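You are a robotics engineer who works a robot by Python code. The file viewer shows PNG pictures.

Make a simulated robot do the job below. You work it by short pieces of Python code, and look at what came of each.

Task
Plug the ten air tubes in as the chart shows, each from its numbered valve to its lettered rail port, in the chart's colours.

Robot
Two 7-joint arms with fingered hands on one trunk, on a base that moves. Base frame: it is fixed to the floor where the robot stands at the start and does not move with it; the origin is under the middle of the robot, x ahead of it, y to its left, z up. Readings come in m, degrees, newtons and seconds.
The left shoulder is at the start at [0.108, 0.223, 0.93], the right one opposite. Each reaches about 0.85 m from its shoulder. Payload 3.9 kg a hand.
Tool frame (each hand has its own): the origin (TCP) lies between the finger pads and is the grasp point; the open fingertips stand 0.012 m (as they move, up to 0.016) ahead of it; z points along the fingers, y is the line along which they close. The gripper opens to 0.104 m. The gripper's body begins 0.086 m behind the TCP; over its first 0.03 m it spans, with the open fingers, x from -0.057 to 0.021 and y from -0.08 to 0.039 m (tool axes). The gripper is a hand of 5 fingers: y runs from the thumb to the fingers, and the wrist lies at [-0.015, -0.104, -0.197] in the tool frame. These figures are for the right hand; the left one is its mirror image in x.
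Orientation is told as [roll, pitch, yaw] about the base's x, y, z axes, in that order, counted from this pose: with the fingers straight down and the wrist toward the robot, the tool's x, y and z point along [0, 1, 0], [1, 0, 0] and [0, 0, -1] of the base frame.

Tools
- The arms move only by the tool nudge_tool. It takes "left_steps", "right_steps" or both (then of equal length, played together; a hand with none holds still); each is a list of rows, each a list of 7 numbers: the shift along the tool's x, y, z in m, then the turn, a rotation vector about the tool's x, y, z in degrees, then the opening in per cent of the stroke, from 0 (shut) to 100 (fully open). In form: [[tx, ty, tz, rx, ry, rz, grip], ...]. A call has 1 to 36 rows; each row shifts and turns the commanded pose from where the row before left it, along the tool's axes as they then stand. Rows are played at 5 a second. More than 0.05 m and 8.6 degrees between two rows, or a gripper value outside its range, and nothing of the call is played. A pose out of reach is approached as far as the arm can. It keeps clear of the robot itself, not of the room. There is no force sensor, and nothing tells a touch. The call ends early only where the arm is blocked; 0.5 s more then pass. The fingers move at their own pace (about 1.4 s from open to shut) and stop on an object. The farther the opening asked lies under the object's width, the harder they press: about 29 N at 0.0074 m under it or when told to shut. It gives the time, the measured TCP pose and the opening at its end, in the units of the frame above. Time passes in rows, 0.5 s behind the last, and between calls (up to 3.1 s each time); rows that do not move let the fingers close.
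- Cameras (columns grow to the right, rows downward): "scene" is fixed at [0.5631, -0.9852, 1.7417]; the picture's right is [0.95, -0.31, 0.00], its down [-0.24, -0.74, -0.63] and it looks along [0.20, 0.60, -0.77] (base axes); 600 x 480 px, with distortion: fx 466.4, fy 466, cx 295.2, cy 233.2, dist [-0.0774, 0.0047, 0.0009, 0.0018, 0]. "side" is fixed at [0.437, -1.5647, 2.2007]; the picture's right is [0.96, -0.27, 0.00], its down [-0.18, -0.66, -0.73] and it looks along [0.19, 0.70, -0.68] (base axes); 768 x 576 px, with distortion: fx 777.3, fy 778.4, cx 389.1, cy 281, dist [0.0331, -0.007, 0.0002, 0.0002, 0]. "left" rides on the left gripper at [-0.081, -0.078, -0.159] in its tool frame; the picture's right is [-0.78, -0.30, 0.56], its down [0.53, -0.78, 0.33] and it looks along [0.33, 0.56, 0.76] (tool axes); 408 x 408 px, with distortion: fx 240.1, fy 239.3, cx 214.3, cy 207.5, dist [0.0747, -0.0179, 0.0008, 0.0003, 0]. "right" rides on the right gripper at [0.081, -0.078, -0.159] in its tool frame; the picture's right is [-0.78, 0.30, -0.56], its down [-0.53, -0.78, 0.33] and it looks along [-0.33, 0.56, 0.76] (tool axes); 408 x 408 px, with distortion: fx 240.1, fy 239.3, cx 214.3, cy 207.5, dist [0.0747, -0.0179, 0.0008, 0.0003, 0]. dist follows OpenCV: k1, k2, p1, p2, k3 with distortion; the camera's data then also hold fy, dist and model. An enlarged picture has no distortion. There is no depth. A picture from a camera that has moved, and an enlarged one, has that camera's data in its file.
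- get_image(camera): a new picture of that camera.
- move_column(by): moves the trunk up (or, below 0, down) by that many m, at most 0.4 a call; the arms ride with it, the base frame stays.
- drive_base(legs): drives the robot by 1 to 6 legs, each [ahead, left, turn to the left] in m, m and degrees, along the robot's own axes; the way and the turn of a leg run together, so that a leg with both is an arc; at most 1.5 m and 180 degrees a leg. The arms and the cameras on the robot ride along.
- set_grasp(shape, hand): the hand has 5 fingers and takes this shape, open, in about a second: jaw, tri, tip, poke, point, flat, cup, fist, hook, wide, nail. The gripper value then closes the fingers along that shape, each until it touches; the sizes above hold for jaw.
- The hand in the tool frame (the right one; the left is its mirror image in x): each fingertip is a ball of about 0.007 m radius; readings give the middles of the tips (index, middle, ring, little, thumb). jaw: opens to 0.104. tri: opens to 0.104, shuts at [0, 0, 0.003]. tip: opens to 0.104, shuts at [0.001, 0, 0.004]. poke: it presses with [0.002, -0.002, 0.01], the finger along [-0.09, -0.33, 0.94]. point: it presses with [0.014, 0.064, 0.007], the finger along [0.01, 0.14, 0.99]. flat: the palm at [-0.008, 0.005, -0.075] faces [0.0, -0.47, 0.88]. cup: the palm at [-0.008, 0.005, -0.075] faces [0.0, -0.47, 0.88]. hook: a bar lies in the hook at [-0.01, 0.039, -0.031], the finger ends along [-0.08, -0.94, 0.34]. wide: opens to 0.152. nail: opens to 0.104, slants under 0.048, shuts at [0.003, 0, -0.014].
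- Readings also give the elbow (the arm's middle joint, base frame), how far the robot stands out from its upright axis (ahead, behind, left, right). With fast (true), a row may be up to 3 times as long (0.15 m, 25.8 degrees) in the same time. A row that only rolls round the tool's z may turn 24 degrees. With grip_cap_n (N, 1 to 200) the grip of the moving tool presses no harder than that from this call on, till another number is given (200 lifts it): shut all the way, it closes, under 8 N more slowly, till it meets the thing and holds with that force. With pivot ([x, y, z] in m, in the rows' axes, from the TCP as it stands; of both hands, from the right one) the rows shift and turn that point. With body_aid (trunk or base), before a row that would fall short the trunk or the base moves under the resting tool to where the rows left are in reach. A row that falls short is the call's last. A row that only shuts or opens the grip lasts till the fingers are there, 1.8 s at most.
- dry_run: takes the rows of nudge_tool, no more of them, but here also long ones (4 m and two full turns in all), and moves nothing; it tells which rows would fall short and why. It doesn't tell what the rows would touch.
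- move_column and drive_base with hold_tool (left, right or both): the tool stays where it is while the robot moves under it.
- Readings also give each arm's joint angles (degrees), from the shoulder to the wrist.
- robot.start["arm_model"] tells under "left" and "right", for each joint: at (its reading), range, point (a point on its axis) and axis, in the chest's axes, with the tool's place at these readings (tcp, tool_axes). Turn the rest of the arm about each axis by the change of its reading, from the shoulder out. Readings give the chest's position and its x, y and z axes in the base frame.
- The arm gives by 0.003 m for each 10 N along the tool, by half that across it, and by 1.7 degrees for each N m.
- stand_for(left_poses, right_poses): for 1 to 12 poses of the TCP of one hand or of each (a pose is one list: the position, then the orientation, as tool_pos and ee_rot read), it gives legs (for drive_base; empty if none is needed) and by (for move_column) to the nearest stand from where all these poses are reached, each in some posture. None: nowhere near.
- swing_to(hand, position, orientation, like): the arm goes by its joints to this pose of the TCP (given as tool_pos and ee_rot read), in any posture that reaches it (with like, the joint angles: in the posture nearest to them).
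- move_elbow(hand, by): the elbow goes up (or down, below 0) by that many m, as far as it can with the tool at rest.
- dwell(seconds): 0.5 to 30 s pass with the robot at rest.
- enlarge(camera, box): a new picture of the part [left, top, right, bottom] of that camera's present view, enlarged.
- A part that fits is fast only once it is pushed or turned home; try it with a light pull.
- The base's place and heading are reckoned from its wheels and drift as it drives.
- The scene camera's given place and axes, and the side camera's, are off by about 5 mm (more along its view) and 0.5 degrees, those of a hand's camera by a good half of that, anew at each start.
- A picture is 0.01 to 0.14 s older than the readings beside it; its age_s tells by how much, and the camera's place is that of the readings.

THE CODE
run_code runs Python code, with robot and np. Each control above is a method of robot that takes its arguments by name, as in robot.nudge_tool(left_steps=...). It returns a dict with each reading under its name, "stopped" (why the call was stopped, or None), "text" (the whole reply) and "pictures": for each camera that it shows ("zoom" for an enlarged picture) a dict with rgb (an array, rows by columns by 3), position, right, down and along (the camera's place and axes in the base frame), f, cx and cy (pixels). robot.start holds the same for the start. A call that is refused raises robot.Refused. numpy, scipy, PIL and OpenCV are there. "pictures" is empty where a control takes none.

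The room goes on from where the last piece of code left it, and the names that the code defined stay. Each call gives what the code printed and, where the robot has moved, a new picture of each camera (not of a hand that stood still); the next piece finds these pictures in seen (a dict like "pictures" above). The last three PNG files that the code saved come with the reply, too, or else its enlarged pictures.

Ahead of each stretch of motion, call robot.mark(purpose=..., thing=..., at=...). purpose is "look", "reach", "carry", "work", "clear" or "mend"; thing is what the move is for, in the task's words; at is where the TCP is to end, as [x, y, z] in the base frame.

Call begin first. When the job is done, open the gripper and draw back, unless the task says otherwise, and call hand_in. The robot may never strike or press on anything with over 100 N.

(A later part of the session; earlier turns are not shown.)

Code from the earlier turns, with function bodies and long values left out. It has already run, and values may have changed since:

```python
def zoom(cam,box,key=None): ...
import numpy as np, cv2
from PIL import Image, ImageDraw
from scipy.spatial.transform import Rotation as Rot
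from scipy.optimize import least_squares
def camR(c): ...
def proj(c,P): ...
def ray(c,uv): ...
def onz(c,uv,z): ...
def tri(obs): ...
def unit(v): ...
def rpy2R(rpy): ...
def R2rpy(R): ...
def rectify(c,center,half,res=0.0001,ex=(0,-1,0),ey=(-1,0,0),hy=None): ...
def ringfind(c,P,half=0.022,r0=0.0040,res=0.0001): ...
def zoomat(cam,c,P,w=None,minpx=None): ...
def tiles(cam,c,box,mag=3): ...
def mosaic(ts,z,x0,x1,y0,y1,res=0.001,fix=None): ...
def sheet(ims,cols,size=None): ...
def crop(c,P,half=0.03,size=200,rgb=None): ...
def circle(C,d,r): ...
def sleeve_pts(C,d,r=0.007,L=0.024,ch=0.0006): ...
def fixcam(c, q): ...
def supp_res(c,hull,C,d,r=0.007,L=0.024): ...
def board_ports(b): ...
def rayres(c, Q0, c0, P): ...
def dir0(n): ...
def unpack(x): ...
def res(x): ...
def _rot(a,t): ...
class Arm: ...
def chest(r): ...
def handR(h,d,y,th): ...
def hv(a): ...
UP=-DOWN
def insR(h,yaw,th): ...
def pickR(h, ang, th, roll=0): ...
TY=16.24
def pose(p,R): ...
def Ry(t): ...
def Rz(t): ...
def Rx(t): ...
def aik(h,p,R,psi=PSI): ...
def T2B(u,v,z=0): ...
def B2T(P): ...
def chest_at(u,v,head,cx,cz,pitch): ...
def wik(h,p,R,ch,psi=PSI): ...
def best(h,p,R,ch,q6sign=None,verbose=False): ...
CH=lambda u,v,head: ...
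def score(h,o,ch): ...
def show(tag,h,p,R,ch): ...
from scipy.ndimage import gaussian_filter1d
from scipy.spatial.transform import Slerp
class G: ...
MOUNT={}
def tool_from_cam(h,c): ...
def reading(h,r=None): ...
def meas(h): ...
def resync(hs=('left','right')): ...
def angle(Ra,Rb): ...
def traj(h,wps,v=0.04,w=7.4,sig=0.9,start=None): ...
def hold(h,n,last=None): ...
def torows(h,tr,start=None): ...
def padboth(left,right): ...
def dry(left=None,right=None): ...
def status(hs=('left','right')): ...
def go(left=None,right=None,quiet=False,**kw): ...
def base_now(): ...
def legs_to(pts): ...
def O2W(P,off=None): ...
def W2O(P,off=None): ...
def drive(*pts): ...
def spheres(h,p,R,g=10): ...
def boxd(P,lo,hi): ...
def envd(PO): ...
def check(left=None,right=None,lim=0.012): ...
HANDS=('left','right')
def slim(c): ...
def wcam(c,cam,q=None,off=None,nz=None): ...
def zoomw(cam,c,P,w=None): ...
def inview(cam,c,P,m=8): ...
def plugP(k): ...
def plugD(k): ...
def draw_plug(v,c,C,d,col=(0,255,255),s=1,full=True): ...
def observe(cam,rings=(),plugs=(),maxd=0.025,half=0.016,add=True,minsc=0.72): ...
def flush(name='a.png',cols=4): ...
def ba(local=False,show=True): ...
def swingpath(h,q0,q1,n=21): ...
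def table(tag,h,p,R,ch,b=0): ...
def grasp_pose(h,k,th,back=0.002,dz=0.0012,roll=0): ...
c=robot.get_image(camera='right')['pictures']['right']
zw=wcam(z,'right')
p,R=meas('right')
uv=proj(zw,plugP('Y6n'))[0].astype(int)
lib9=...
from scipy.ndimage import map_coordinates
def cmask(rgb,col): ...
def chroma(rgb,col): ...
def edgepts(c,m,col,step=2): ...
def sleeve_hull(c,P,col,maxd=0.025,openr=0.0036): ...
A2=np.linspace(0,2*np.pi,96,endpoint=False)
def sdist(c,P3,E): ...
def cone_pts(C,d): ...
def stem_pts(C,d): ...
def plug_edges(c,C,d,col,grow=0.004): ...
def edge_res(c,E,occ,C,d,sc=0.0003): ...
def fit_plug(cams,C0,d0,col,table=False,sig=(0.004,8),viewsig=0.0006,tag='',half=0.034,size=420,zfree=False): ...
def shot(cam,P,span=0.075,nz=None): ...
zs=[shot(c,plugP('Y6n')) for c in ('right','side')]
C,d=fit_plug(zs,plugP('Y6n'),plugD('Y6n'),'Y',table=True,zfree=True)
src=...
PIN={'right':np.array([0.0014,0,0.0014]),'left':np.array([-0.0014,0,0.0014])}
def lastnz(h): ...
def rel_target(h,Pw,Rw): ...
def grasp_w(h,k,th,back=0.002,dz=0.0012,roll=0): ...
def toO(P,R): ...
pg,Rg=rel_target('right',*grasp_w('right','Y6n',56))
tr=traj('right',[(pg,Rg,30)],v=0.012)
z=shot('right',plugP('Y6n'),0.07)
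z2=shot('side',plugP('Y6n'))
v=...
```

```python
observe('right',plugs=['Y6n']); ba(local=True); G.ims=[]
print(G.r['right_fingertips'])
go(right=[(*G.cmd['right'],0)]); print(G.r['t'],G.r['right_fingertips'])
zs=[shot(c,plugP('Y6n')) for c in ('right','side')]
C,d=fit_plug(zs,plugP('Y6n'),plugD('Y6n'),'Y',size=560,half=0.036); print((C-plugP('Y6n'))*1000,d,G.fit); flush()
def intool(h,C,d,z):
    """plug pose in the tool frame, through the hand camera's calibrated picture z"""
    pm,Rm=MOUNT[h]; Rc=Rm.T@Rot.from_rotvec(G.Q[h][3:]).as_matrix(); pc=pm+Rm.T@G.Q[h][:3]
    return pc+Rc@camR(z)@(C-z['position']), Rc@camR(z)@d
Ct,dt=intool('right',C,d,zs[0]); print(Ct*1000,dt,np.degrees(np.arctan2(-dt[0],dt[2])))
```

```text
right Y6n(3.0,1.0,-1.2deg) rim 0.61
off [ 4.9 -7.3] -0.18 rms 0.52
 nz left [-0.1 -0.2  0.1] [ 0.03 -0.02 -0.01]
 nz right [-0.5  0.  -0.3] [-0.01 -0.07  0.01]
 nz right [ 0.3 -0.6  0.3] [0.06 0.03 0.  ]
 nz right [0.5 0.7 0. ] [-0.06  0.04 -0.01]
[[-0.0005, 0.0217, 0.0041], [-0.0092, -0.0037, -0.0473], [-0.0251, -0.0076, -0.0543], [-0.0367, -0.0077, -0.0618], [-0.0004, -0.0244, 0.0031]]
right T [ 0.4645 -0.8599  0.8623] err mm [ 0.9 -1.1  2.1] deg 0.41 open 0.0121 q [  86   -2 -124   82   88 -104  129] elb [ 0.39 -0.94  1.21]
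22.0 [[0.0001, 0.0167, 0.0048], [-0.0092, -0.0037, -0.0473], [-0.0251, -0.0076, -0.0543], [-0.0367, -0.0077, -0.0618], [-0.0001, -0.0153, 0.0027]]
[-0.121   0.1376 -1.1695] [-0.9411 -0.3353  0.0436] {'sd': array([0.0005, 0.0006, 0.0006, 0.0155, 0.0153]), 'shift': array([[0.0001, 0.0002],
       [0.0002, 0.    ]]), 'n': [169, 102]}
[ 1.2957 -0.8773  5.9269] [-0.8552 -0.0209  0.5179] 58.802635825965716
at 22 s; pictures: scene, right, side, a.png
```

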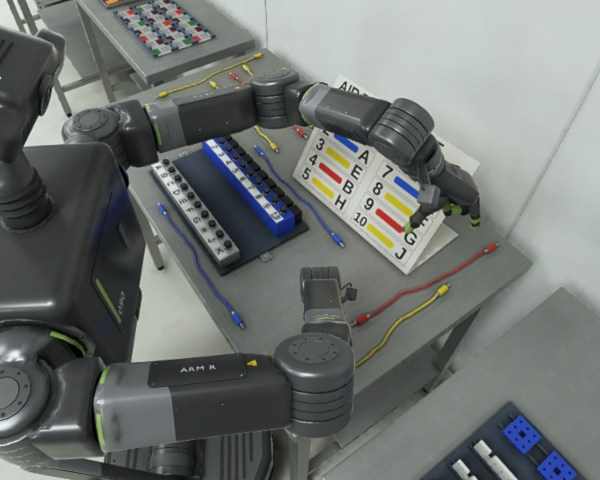

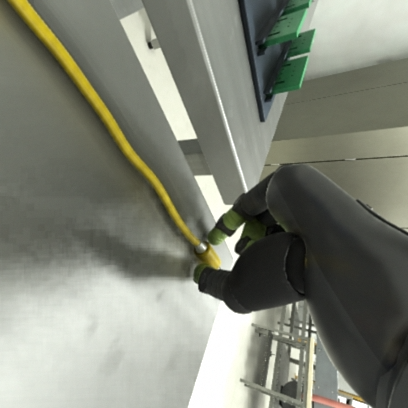

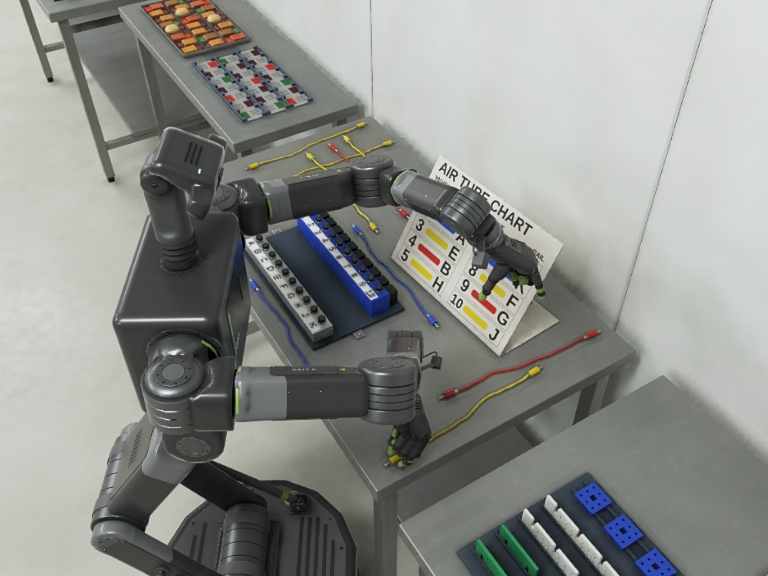

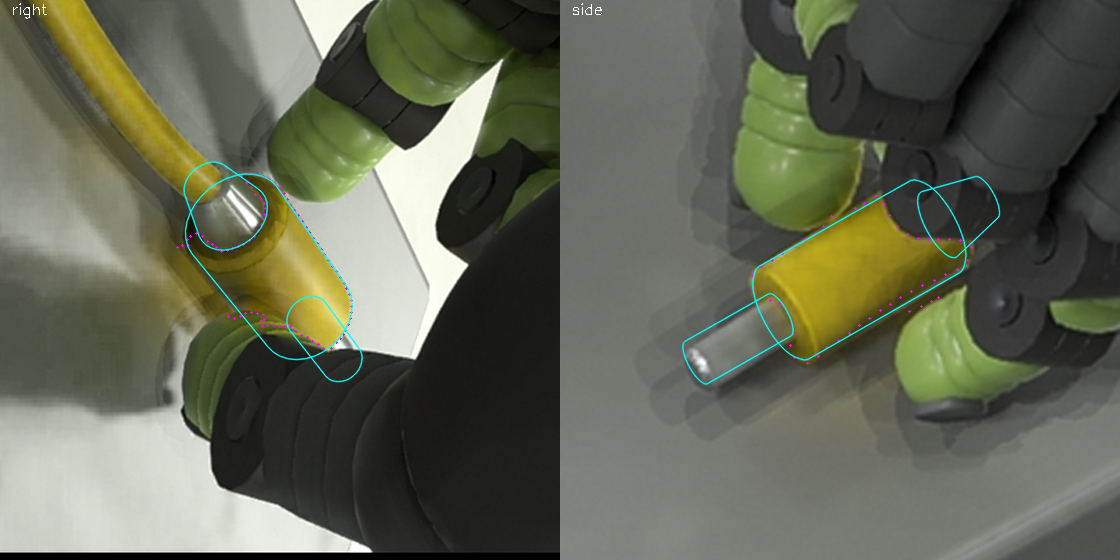

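```python
zs=[shot(c,plugP('Y6n'),0.06) for c in ('right','side')]
G.ims=[crop(z,plugP('Y6n'),0.03,600) for z in zs]; flush()
G.r=robot.dwell(seconds=0.5); print(G.r['t'],G.r['right_opening'],G.r['right_fingertips']); status(['right']); print(reading('right')[0]-G.cmd['right'][0])
```

```text
22.5 0.0061 [[0.0006, 0.0119, 0.0053], [-0.009, -0.0029, -0.0483], [-0.0251, -0.0067, -0.0565], [-0.0354, -0.0075, -0.0617], [0.0011, -0.0126, 0.0027]]
right T [ 0.4643 -0.86    0.8623] err mm [ 0.8 -1.3  2.1] deg 0.49 open 0.0061 q [  86   -2 -124   82   88 -104  129] elb [ 0.39 -0.94  1.2 ]
[-0.0002 -0.0003  0.0016]
at 23 s; pictures: scene, right, side, a.png
```

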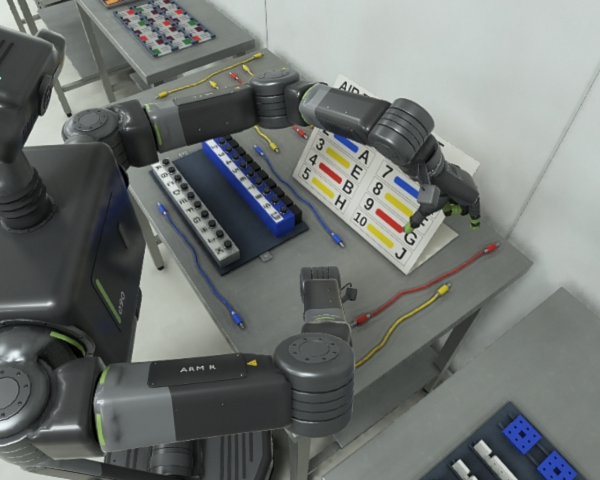

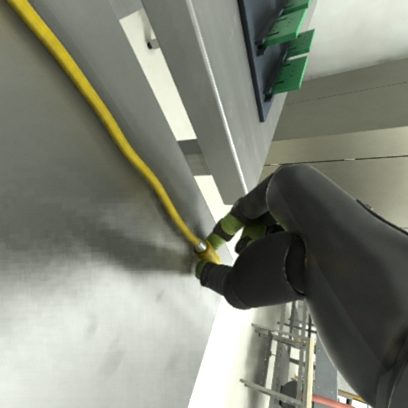

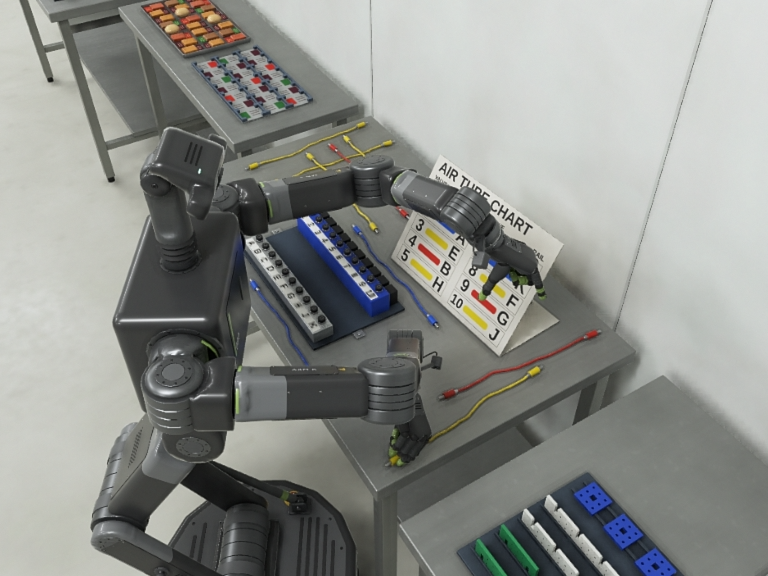

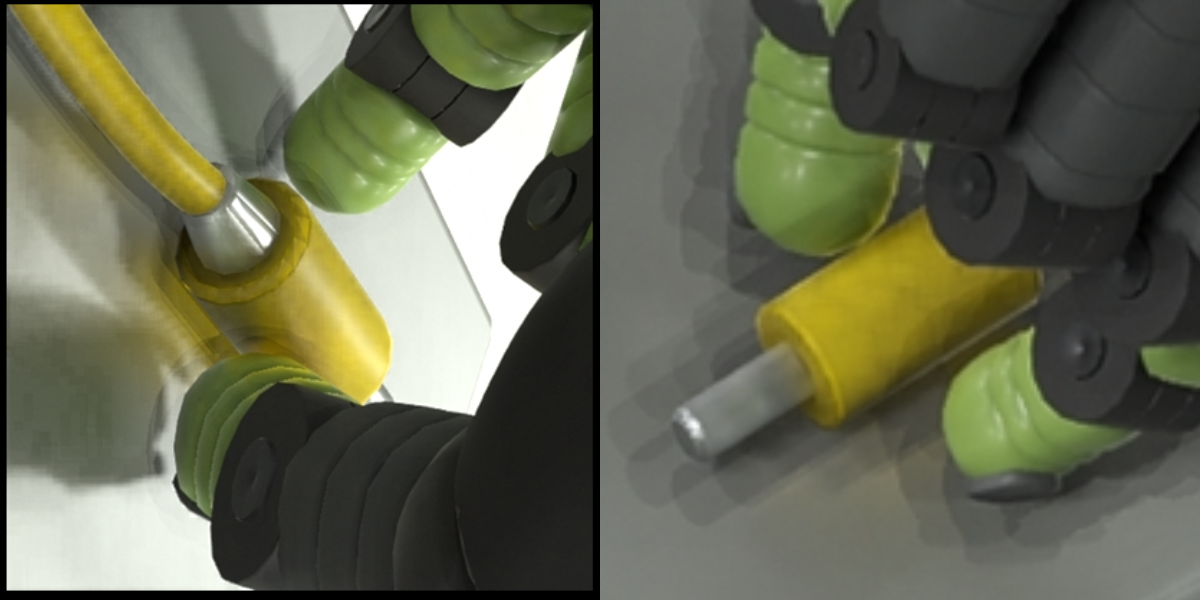

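```python
zs=[shot(c,plugP('Y6n'),0.06) for c in ('right','side')]
G.ims=[crop(z,plugP('Y6n'),0.03,560) for z in zs]
C,d=fit_plug(zs,plugP('Y6n'),plugD('Y6n'),'Y',size=560,half=0.03); print((C-plugP('Y6n'))*1000,d,G.fit); flush(cols=2)
Ct,dt=intool('right',C,d,zs[0]); print(Ct*1000,dt,np.degrees(np.arctan2(-dt[0],dt[2])))
```

```text
[ 0.3268 -0.924  -1.7228] [-0.9312 -0.3626  0.0363] {'sd': array([0.0005, 0.0006, 0.0006, 0.0177, 0.0172]), 'shift': array([[0.0001, 0.0003],
       [0.0003, 0.    ]]), 'n': [225, 90]}
[1.7589 0.0998 6.2439] [-0.8513  0.0082  0.5247] 58.35291306272054
at 23 s; pictures: a.png
```

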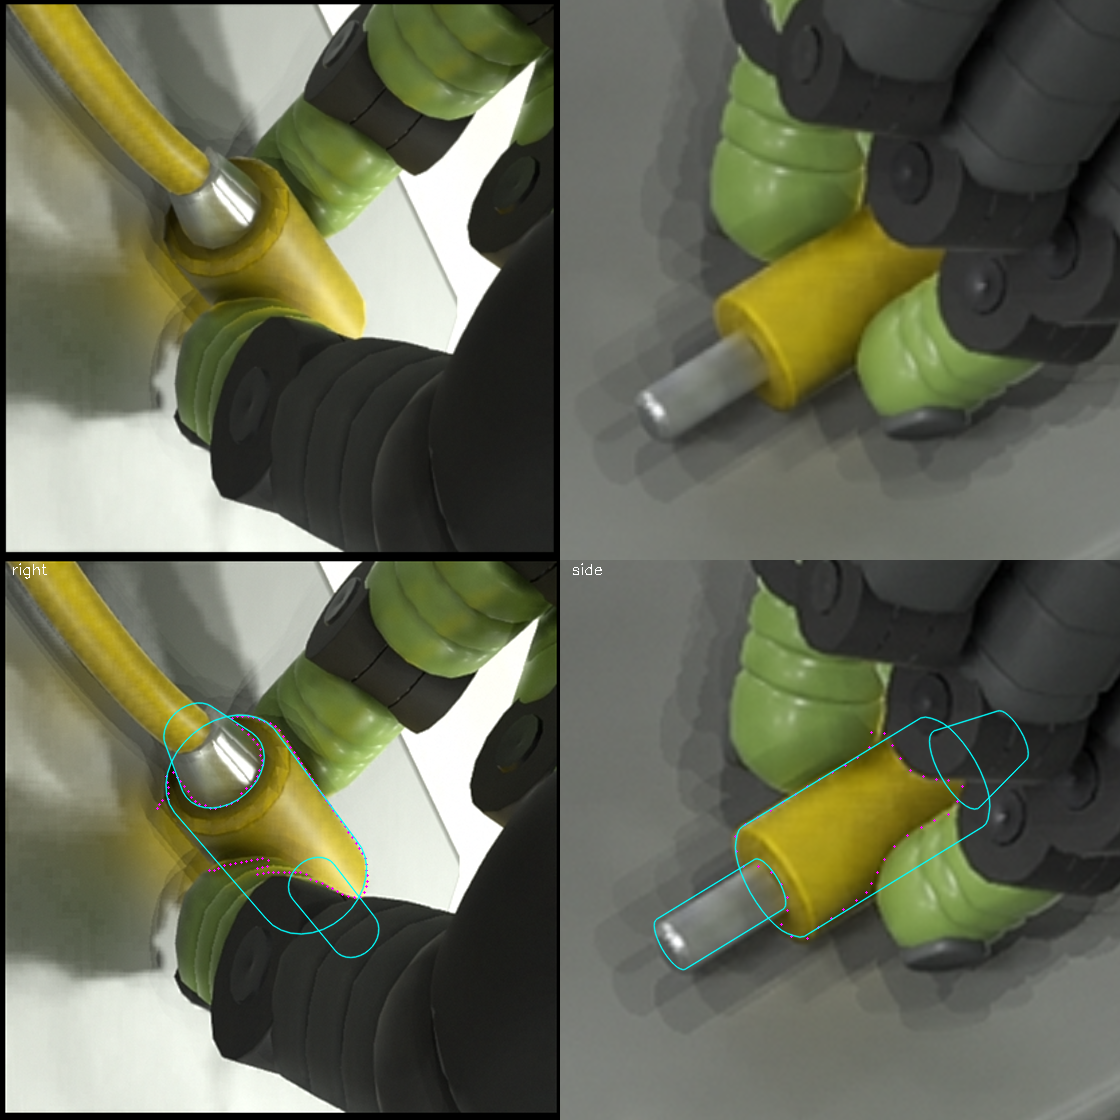

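```python
def TO(u,v,z): return W2O(T2B(u,v,z))
def insO(h,yaw,th): return Rz(-G.off[2])@insR(h,TY+yaw,th)
def mixR(Ra,Rb,s): return Slerp([0,1],Rot.from_matrix([Ra,Rb]))(s).as_matrix()
p,R=G.cmd['right']; R1=insO('right',-80,57)
trR=traj('right',[(p+UP*0.02,R,0,0.02),(TO(0.51,-0.865,0.915),mixR(R,R1,0.5)),(TO(0.565,-0.865,0.915),R1)])
pgl,Rgl=toO(*grasp_w('left','Y6f',45))
trL=hold('left',4)+traj('left',[(pgl+UP*0.075,Rgl,40)])
check(trL,trR); dry(trL,trR)
```

```text
check(16 rows): right table itip 2.0mm@0
dry(16 rows): every row is in reach
left fingertips at the last pose, as now bent (base frame): [[1.063, -0.611, 0.935], [1.015, -0.564, 0.976], [1.019, -0.559, 0.993], [1.022, -0.556, 1.006], [1.021, -0.501, 0.935]]
right fingertips at the last pose, as now bent (base frame): [[0.79, -0.672, 0.913], [0.739, -0.681, 0.934], [0.724, -0.685, 0.925], [0.713, -0.689, 0.919], [0.778, -0.653, 0.914]]
at 23 s; pictures: scene, side
```

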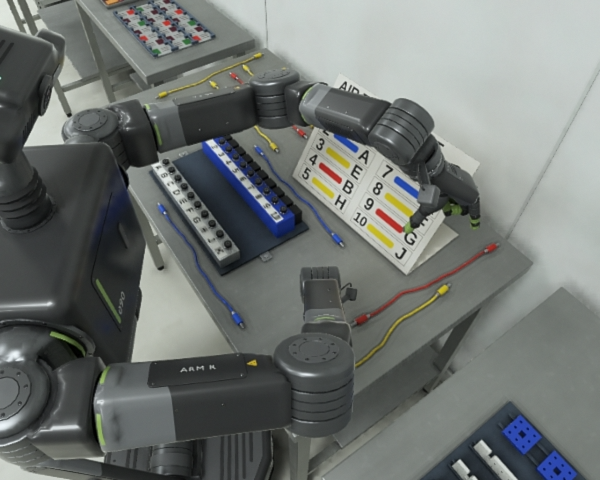

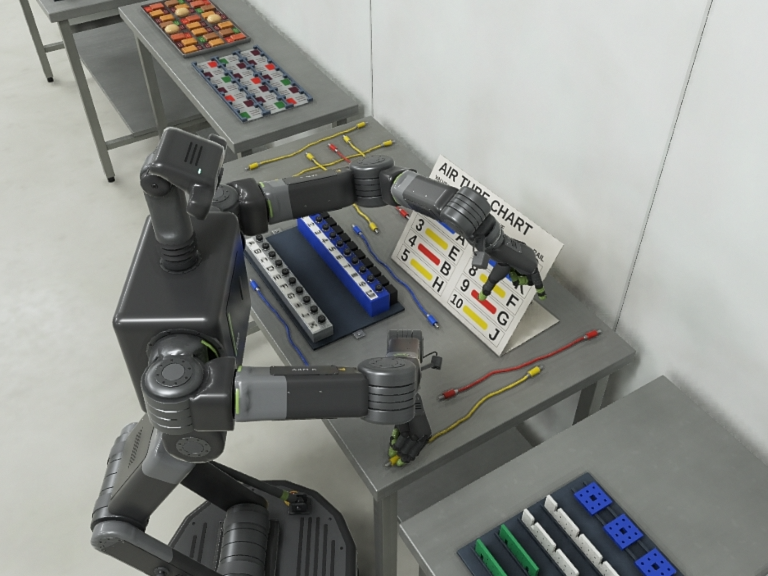

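```python
robot.mark(purpose='carry',thing='yellow tube for valve 10 and port J',at=[float(x) for x in trR[-1][0]])
go(trL,trR); print(G.r['right_fingertips'],G.r['left_fingertips'])
def tool_w(h,nz=None):
    c=robot.get_image(camera=h)['pictures'][h]; cw=wcam(c,h,nz=nz); c0=fixcam(c,G.Q[h]); p0,R0_=tool_from_cam(h,c)
    Rd=camR(cw).T@camR(c0); return cw['position']+Rd@(p0-c0['position']),Rd@R0_
G.inh={'right':(Ct,dt)}
def held(h,col,cams,nz=None,sig=(0.003,10),viewsig=0.001,size=460):
    p,R=tool_w(h,nz); Ct,dt=G.inh[h]; C0=p+R@Ct; d0=R@dt
    zs=[z for z in (shot(c,C0,nz=nz if c==h else None) for c in cams) if z is not None]
    C,d=fit_plug(zs,C0,d0,col,sig=sig,viewsig=viewsig,size=size,half=0.036,tag=h)
    z=[z for z in zs if z['name']==h][0]; Ct,dt=intool(h,C,d,fixcam(z,np.r_[G.fit['shift'][[zz['name'] for zz in zs].index(h)],0,0,0,0]))
    G.inh[h]=(Ct,dt); print(h,'in hand',(Ct*1000).round(1),'theta %.1f side %.1f'%(np.degrees(np.arctan2(abs(dt[0]),dt[2])),np.degrees(np.arcsin(dt[1]))),'dirT',B2T(d).round(3),'sd',(G.fit['sd']*[1e3,1e3,1e3,57,57]).round(1),'shift',(G.fit['shift']*1000).round(1).tolist(),G.fit['n'])
    return C,d
held('right','Y',['right','scene','side']); flush(cols=3)
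```

```text
left T [ 0.8424 -0.8271  0.937 ] err mm [-1.8 -0.8  1. ] deg 0.22 open 0.0424 q [ 75  27 -93  75  28 -41   8] elb [ 0.64 -0.45  1.16]
right T [ 0.5653 -0.8576  0.9159] err mm [ 1.4 -0.5  0.9] deg 0.19 open 0.0046 q [  60   29 -105  118  -11  -92  173] elb [ 0.25 -1.05  1.09]
[[0.0078, 0.0106, 0.0054], [-0.0088, -0.0019, -0.0597], [-0.0248, -0.0042, -0.0663], [-0.0375, -0.0053, -0.0706], [-0.0026, -0.0096, 0.0015]] [[0.0, 0.0279, 0.0034], [0.0088, -0.0043, -0.0471], [0.0245, -0.0066, -0.0547], [0.0374, -0.0083, -0.0624], [0.0002, -0.0284, 0.0029]]
right in hand [ 5.7 -0.1  8.9] theta 59.1 side 7.2 dirT [-0.014 -0.129 -0.992] sd [1.  0.8 1.6 0.9 1.5] shift [[0.2, -0.2], [-0.5, 0.0], [0.0, 0.0]] [184, 25, 0]
at 28 s; pictures: scene, right, left, side, a.png
```

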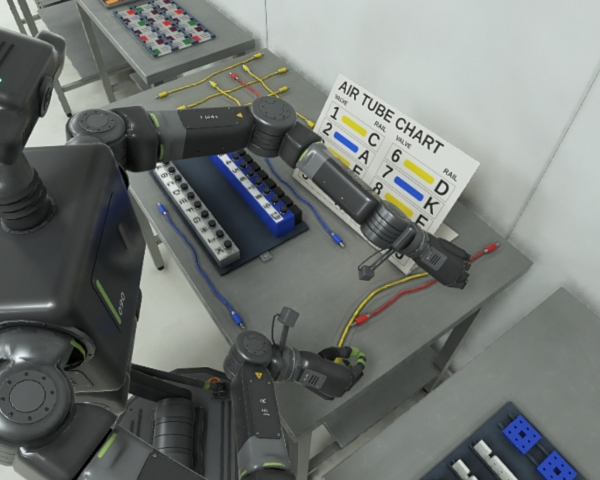

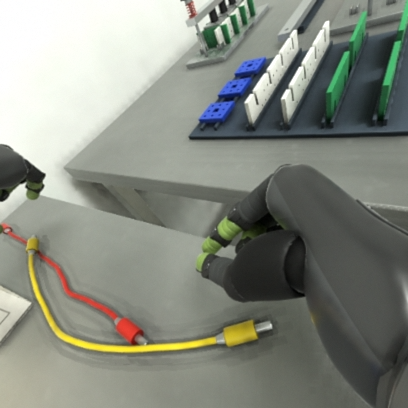

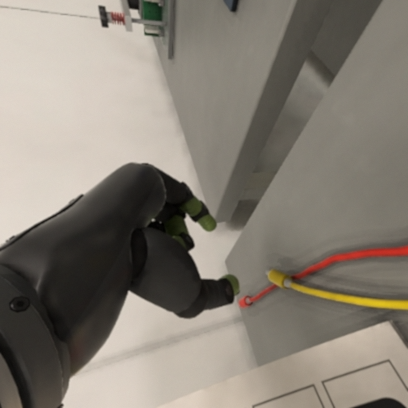

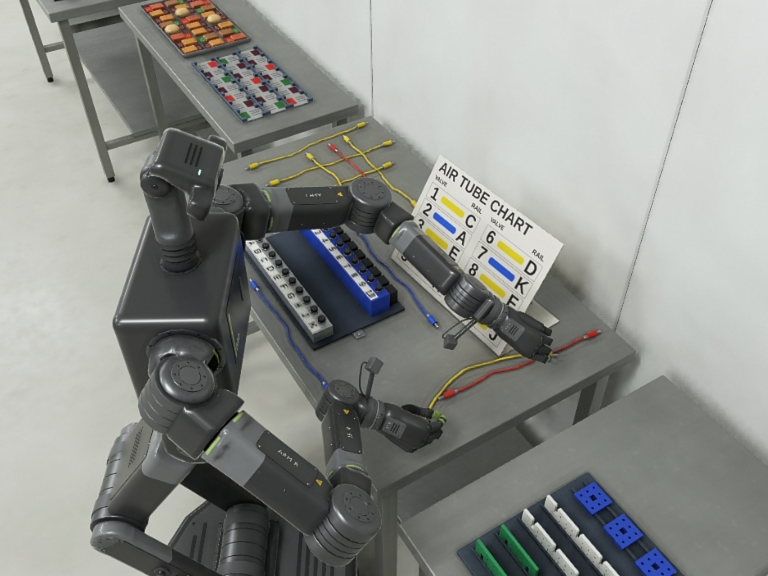

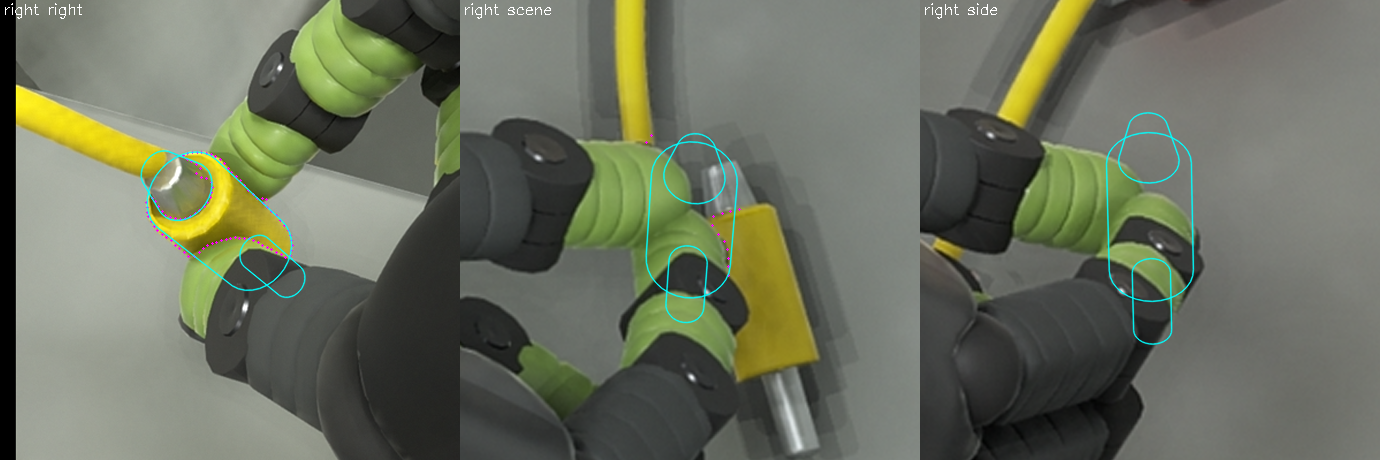

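```python
def top(cam,u0,u1,v0,v1,res=0.0006,z=None,mag=None):
    """top-down picture in table axes (u up, v to the left)"""
    z=G.zp if z is None else z
    c=robot.get_image(camera=cam)['pictures'][cam]; cw=wcam(c,cam); H,W=c['rgb'].shape[:2]
    if cam in HANDS: ts=[c]
    else:
        uv=proj(cw,[T2B(u,v,z) for u in (u0,u1) for v in (v0,v1)]); b=[max(0,uv[:,0].min()),max(0,uv[:,1].min()),min(W,uv[:,0].max()),min(H,uv[:,1].max())]
        ts=tiles(cam,c,b,mag or min(6,max(2,W/max(b[2]-b[0],(b[3]-b[1])*W/H))))
    us=np.arange(u1,u0,-res); vs=np.arange(v1,v0,-res); V,U=np.meshgrid(vs,us)
    P=np.stack([U,V,np.full_like(U,z)],-1).reshape(-1,3)@Rz(np.radians(TY)).T
    out=np.full(U.shape+(3,),90,np.uint8); bst=np.zeros(U.shape)
    for t in ts:
        tw=wcam(t,cam); uv=proj(tw,P).reshape(U.shape+(2,)).astype(np.float32); h_,w_=t['rgb'].shape[:2]
        m=np.minimum(np.minimum(uv[...,0],w_-1-uv[...,0]),np.minimum(uv[...,1],h_-1-uv[...,1])); q=(P-tw['position'])@camR(tw).T
        m[((q[:,2]<0.02)|(np.hypot(q[:,0],q[:,1])>1.3*q[:,2])).reshape(U.shape)]=-1
        im=cv2.remap(t['rgb'],uv[...,0],uv[...,1],cv2.INTER_LINEAR); k=m>bst; out[k]=im[k]; bst[k]=m[k]
    for u in np.arange(np.ceil(u0*20)/20,u1,0.05):
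        cv2.putText(out,'%.2f'%u,(0,int((u1-u)/res)+4),0,0.38,(255,255,255))
        for v in np.arange(np.ceil(v0*20)/20,v1,0.05): cv2.drawMarker(out,(int((v1-v)/res),int((u1-u)/res)),(255,0,255),0,6)
    for v in np.arange(np.ceil(v0*20)/20,v1,0.05): cv2.putText(out,'%.2f'%v,(int((v1-v)/res)-18,10),0,0.38,(255,255,255))
    return out
G.ims=[top(c,0.42,1.1,-0.94,-0.68,0.0008) for c in ('scene','side','right','left')]; flush()
```

```text
at 29 s; pictures: a.png
```

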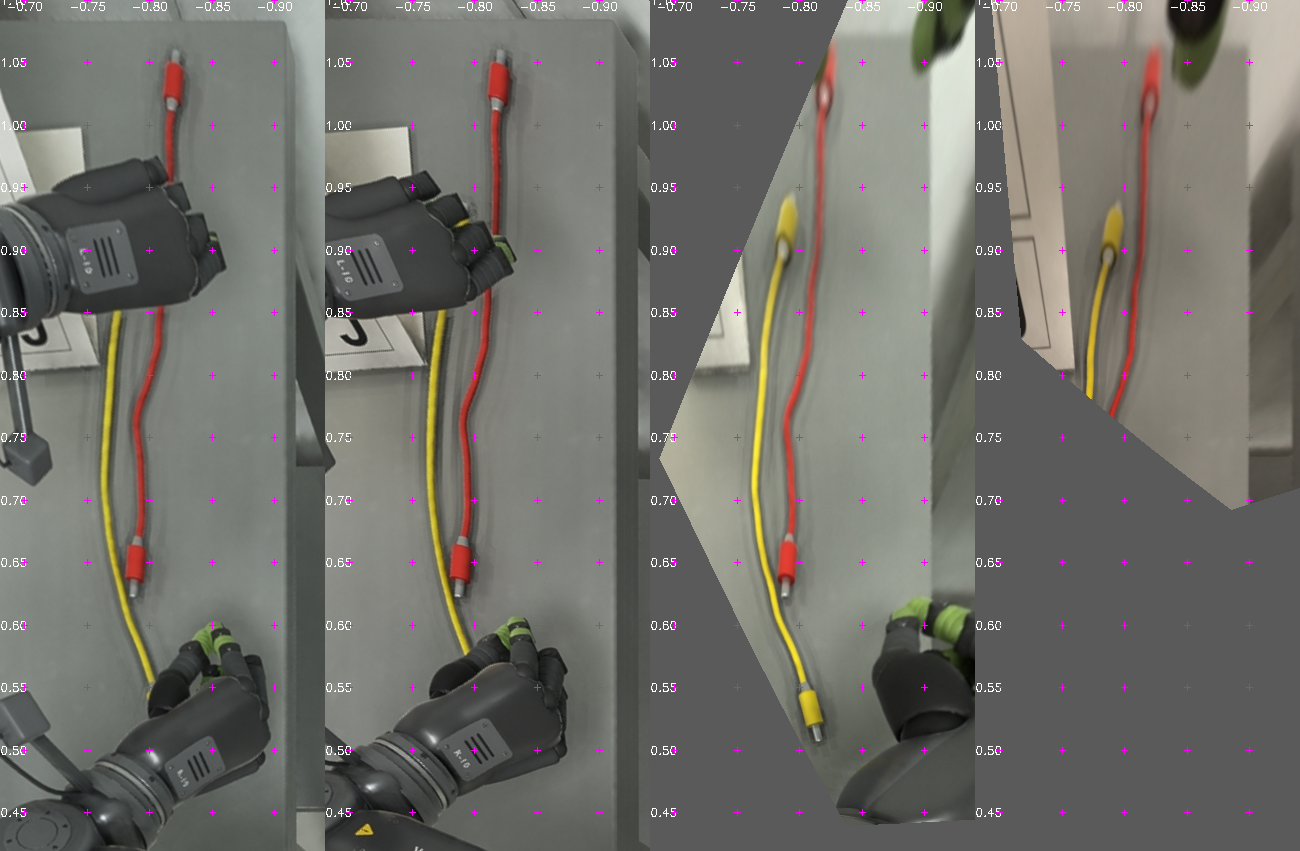

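```python
def newplug(k,u,v,ang):
    P=T2B(u,v); G.PL[k]=np.array([P[0],P[1],np.radians(ang+TY)]); G.free.add(k)
newplug('Y6n2',0.532,-0.810,-166); newplug('Y6f2',0.916,-0.790,-9)
observe('right',plugs=['Y6n2','R2n']); observe('left',plugs=['Y6f2']); ba(local=True); flush()
print(B2T(plugP('Y6n2')),np.degrees(G.PL['Y6n2'][2])-TY)
PIN={'right':np.array([0.0005,0,0.0035]),'left':np.array([-0.0005,0,0.0035])}
pg,Rg=toO(*grasp_w('right','Y6n2',60))
p,R=G.cmd['right']
trR=hold('right',2)+traj('right',[((p+pg)/2+UP*0.045,mixR(R,Rg,0.55),30),(pg+UP*0.025,Rg,30)])
trL=traj('left',[(TO(0.83,-0.76,1.09),Rz(-G.off[2])@pickR('left',TY+0,58),30)])
check(trL,trR); dry(trL,trR)
```

```text
right Y6n2(0.4,2.2,0.8deg) rim 0.65 R2n(-1.1,-0.8,0.2deg) rim 0.66
left Y6f2(-9.0,-0.9,-2.2deg) rim 0.76
off [ 5.5 -6.9] -0.2 rms 0.51
 nz right [ 0.5 -0.5  0.3] [ 0.06  0.05 -0.  ]
 nz right [0.6 0.8 0.1] [-0.06  0.05 -0.01]
 nz right [-0.5  0.1  0.2] [ 0.01 -0.04  0.03]
 nz left [ 0.2 -0.   0.1] [ 0.01  0.03 -0.01]
[ 0.5344 -0.8074  0.8578] -166.1417459066771
check(17 rows): both hands cam/wrist 44.6mm@14
dry(17 rows): every row is in reach
left fingertips at the last pose, as now bent (base frame): [[1.014, -0.515, 1.087], [0.987, -0.49, 1.135], [0.995, -0.485, 1.15], [1.001, -0.482, 1.163], [0.998, -0.462, 1.088]]
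right fingertips at the last pose, as now bent (base frame): [[0.74, -0.62, 0.883], [0.753, -0.604, 0.937], [0.742, -0.606, 0.953], [0.736, -0.608, 0.964], [0.734, -0.615, 0.887]]
at 29 s; pictures: scene, side, a.png
```

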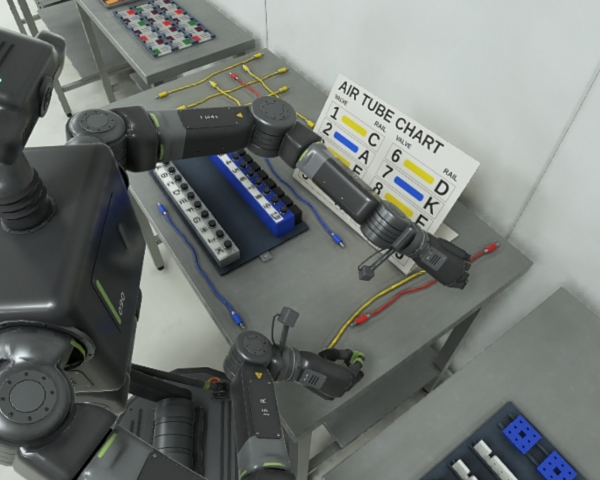

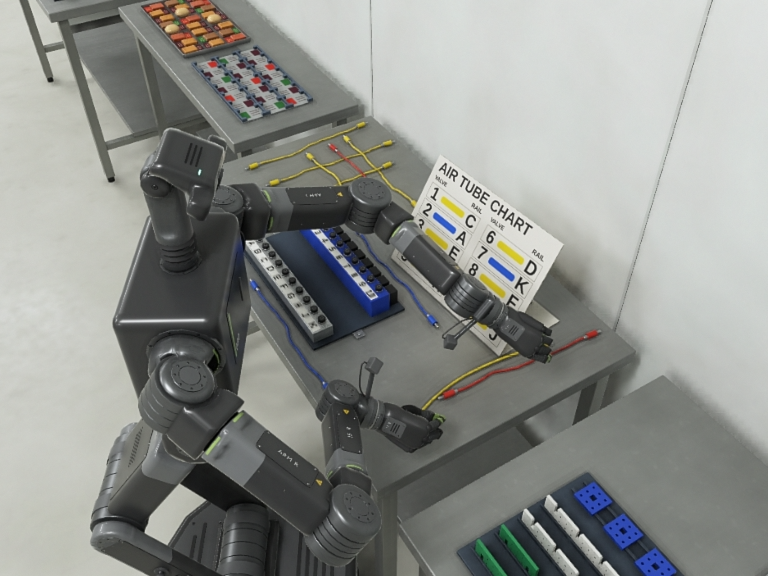

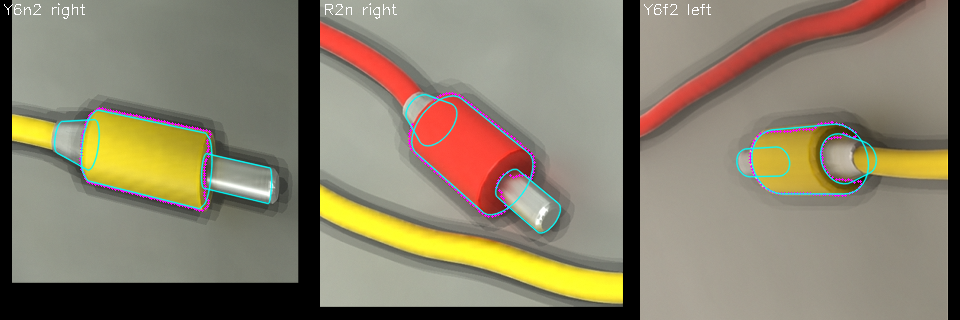

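```python
def cone_pts(C,d): return np.vstack([circle(C-d*G.Ls/2,d,0.0043),circle(C-d*(G.Ls/2+0.007),d,0.0028)])
def draw_plug(v,c,C,d,col=(0,255,255),s=1,full=True):
    for P in [sleeve_pts(C,d,G.rs,G.Ls),stem_pts(C,d),cone_pts(C,d)]:
        hh=cv2.convexHull((proj(c,P)*s*8).astype(np.int32)); cv2.polylines(v,[hh],True,col,1,cv2.LINE_AA,3)
robot.mark(purpose='mend',thing='near plug of the yellow tube for port J, after it slipped',at=[float(x) for x in pg])
go(trL,trR); print(G.r['right_fingertips'],G.r['left_fingertips'])
observe('right',plugs=['Y6n2']); ba(); flush()
```

```text
left T [ 0.8273 -0.7503  1.0891] err mm [-1.1  0.4 -0.9] deg 0.23 open 0.0325 q [ 94  43 -90  89  71 -49 -17] elb [ 0.64 -0.36  1.25]
right T [ 0.536  -0.7984  0.8872] err mm [-0.1  0.3 -0.1] deg 0.19 open 0.0295 q [  78   -9 -107   70   69 -116  117] elb [ 0.4  -0.89  1.16]
[[-0.0002, 0.0227, 0.0037], [-0.0079, -0.004, -0.0477], [-0.0251, -0.0069, -0.0562], [-0.0358, -0.0084, -0.0619], [-0.0001, -0.0232, 0.0029]] [[-0.0003, 0.0226, 0.0047], [0.0088, -0.0043, -0.0471], [0.0251, -0.0067, -0.0561], [0.0358, -0.0083, -0.0622], [-0.0001, -0.0228, 0.003]]
right Y6n2(-0.3,2.0,0.1deg) rim 0.78
scene [-5.4  3.6 -6.8] [-0.21  0.35  0.21] sd [1.5 1.1 1.5]
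side [ 2.4  1.9 -1.4] [-0.21 -0.1  -0.02] sd [2.3 1.6 2.5]
left [ 2.  -0.5 -3.3] [ 0.16  0.05 -0.47] sd [1.  1.1 0.8]
right [-1.9 -1.9  3.4] [-0.1   0.05 -0.26] sd [0.7 0.9 0.9]
board [ 0.6697  0.0528  0.2849  0.038   0.1551 -0.      0.9234  0.9012] sd [1.2 1.1 1.6 0.1 0.2 0.1 0.5 0.6] zp,r,L [0.8573 0.0067 0.025 ] sd [0.54 0.04 0.12]
off [ 7.1 -7.2] -0.23 rms 0.50
 nz right [0.4 0.7 0. ] [-0.06  0.03 -0.01]
 nz right [-0.2  0.4 -0.1] [-0.03 -0.    0.02]
 nz left [ 0.1 -0.   0. ] [ 0.    0.01 -0.  ]
 nz right [ 0.1 -0.7  0.3] [0.07 0.01 0.01]
at 33 s; pictures: scene, right, left, side, a.png
```

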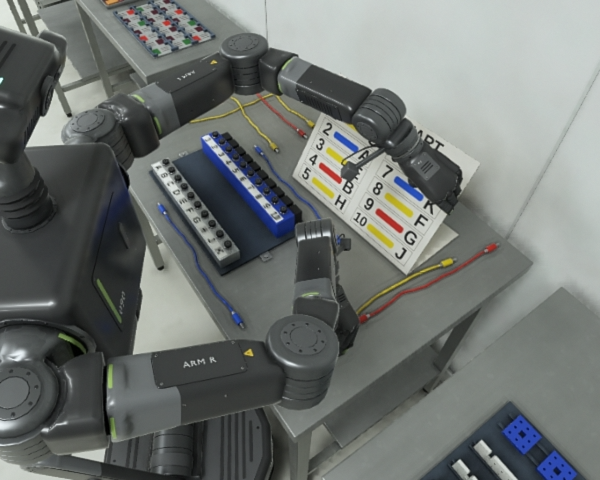

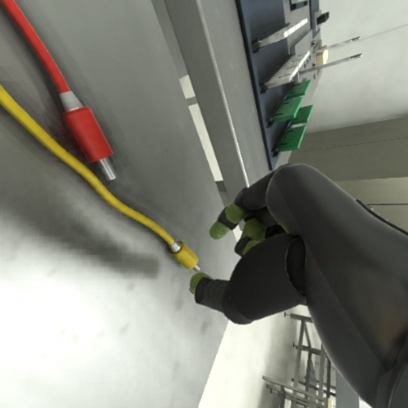

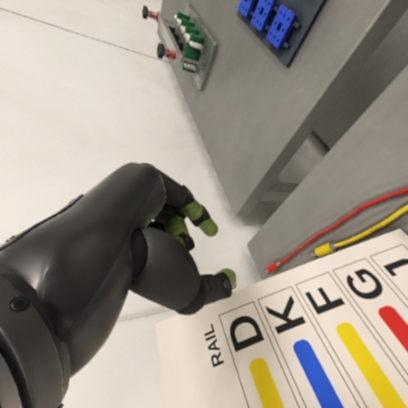

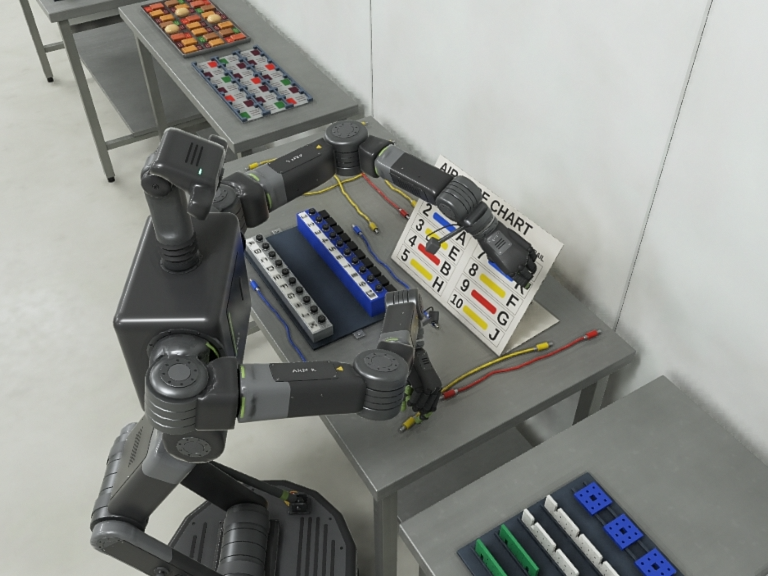

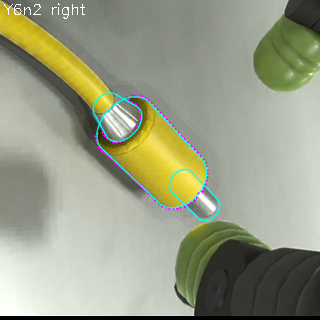

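```python
pg,Rg=rel_target('right',*grasp_w('right','Y6n2',60,dz=0.0)); print(pg-G.cmd['right'][0])
tr=traj('right',[(pg,Rg,26)],v=0.012)
go(right=tr); print(G.r['right_fingertips'],(reading('right')[0]-pg)*1000)
def tipsw(h):
    p,R=tool_w(h); return [p+R@np.array(G.r[h+'_fingertips'][k]) for k in (0,4)]
print([(t[2]-G.zt)*1000 for t in tipsw('right')])
G.ims=[crop(z,plugP('Y6n2'),0.035,560) for z in [shot(c,plugP('Y6n2'),0.075) for c in ('right','side')]]
go(right=[(pg,Rg,0)]*4,grip_cap_n=7); print(G.r['t'],G.r['right_fingertips'])
print([(t[2]-G.zt)*1000 for t in tipsw('right')])
G.inh['right']=(np.array([-0.001,0,0.005]),np.array([-0.866,0,0.5]))
held('right','Y',['right','side'],size=560); flush(cols=2)
```

```text
[-0.0015  0.0003 -0.0265]
right T [ 0.5347 -0.798   0.8623] err mm [0.1 0.  1.5] deg 0.37 open 0.0267 q [  74  -10 -107   68   64 -115  116] elb [ 0.4  -0.89  1.14]
[[-0.0001, 0.021, 0.0036], [-0.0079, -0.004, -0.0477], [-0.0251, -0.0069, -0.0562], [-0.0358, -0.0084, -0.0619], [-0.0002, -0.0218, 0.0033]] [0.645  1.4    1.7386]
[np.float64(8.693459562799433), np.float64(8.779776793937488)]
right T [ 0.5349 -0.7995  0.8628] err mm [ 0.7 -1.4  2. ] deg 0.48 open 0.0085 q [  74  -10 -107   68   64 -115  116] elb [ 0.4  -0.89  1.14]
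35.9 [[0.0011, 0.0103, 0.004], [-0.0072, -0.0045, -0.0499], [-0.0258, -0.008, -0.0582], [-0.0359, -0.0078, -0.0642], [-0.0001, -0.0134, 0.0029]]
[np.float64(8.243072231985504), np.float64(9.637575348060977)]
right in hand [-0.  -1.4  7.1] theta 61.2 side 1.7 dirT [-0.961 -0.277  0.023] sd [0.8 0.9 0.9 0.9 0.9] shift [[0.2, 0.5], [0.7, -0.2]] [195, 91]
at 36 s; pictures: scene, right, side, a.png
```

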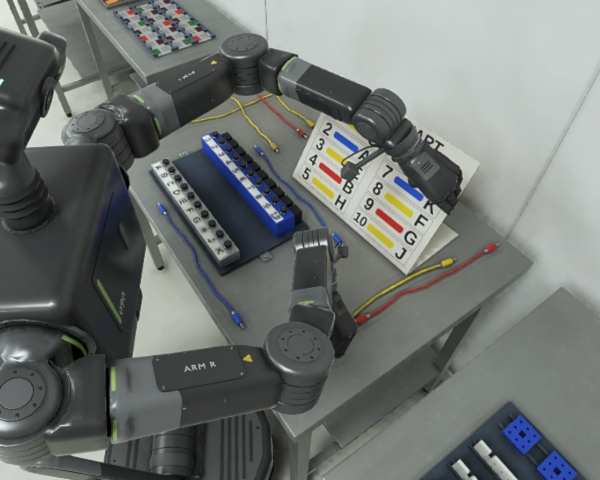

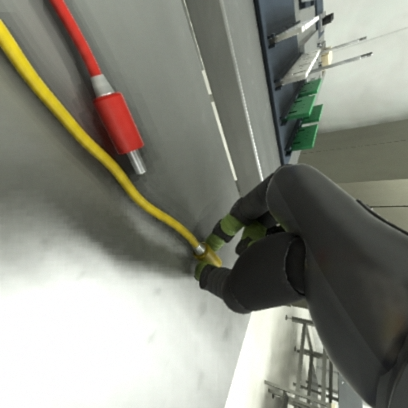

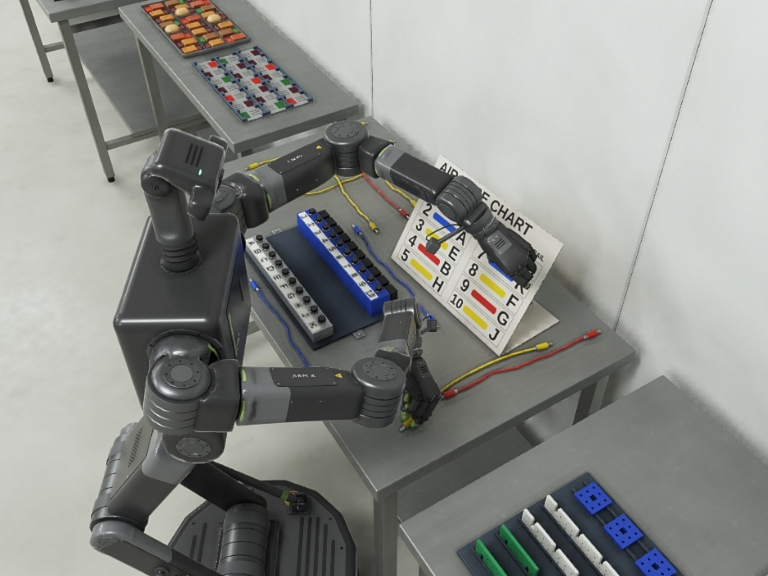

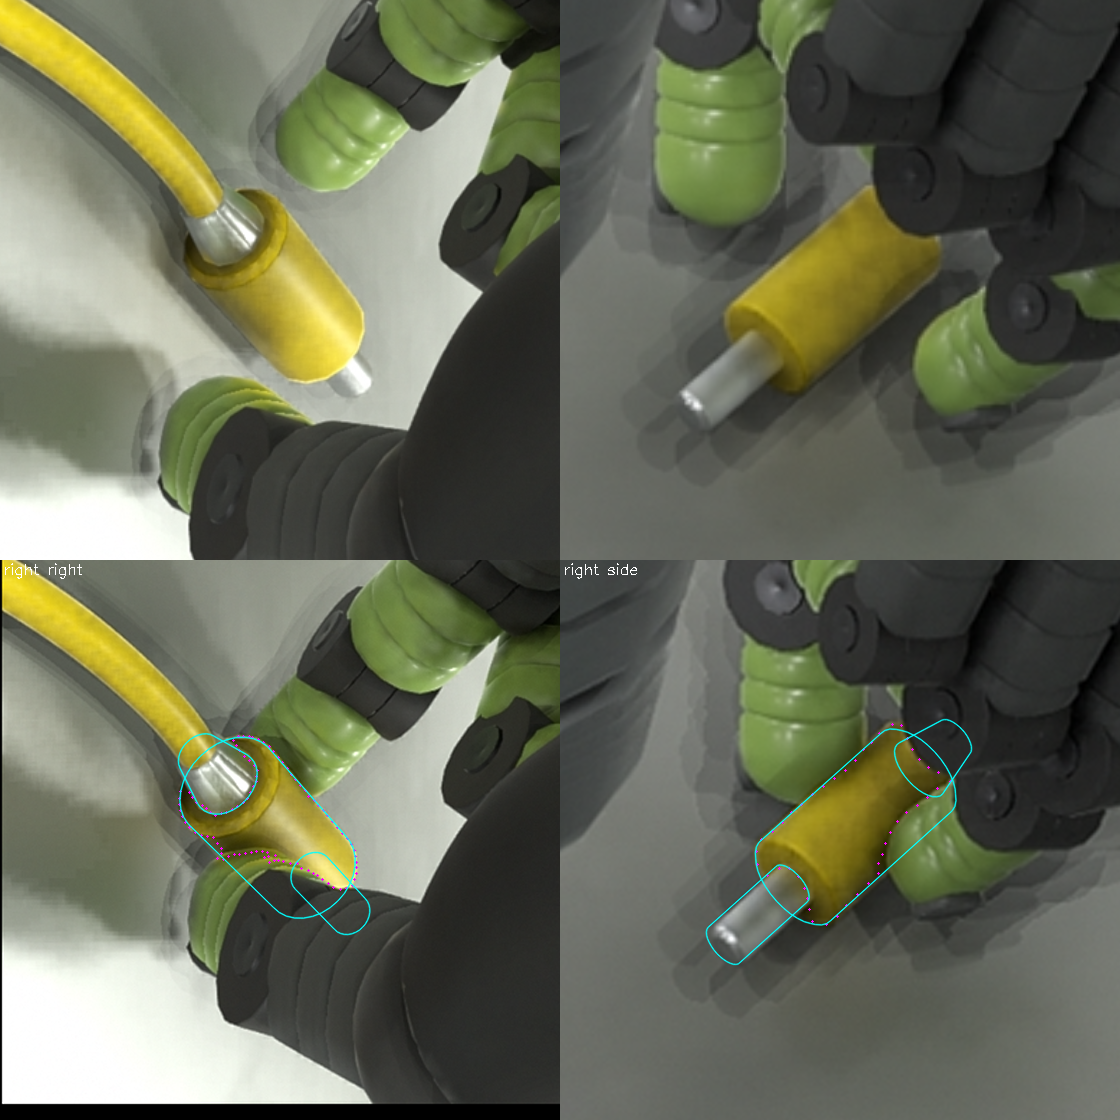

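```python
p,R=G.cmd['right']; R1=Rz(-G.off[2])@pickR('right',TY-158,60)
tr=traj('right',[(p+UP*0.012,R,0,0.008),(TO(0.47,-0.825,0.875),mixR(R,R1,0.6),0,0.03),(TO(0.425,-0.845,0.875),R1,0,0.03)])
check(right=tr)
robot.mark(purpose='carry',thing='yellow tube for valve 10 and port J, drawn clear of the chart',at=[float(x) for x in tr[-1][0]])
go(right=tr,grip_cap_n=7); print(G.r['t'],G.r['right_fingertips'])
for i in range(2):
    held('right','Y',['right','side'],size=460)
flush(cols=2)
```

```text
check(9 rows): right table ttip 1.4mm@0
right T [ 0.4227 -0.8377  0.8764] err mm [ 0.6 -0.7  1.4] deg 0.45 open 0.0062 q [  87    2 -122  104   76 -107  134] elb [ 0.38 -0.95  1.21]
38.3 [[0.0003, 0.0112, 0.0051], [-0.0079, -0.0032, -0.0547], [-0.025, -0.0052, -0.0616], [-0.0369, -0.0068, -0.0668], [0.0014, -0.0139, 0.0023]]
right in hand [ 0.7 -1.2  8.1] theta 62.7 side -0.0 dirT [-0.925 -0.376  0.055] sd [0.7 0.9 0.9 1.  1.1] shift [[0.1, 0.3], [0.3, -0.2]] [241, 95]
right in hand [ 0.7 -1.1  8.1] theta 62.6 side 0.1 dirT [-0.924 -0.378  0.052] sd [0.7 0.9 0.9 0.9 1.1] shift [[-0.0, 0.3], [0.4, -0.1]] [249, 96]
at 38 s; pictures: scene, right, side, a.png
```

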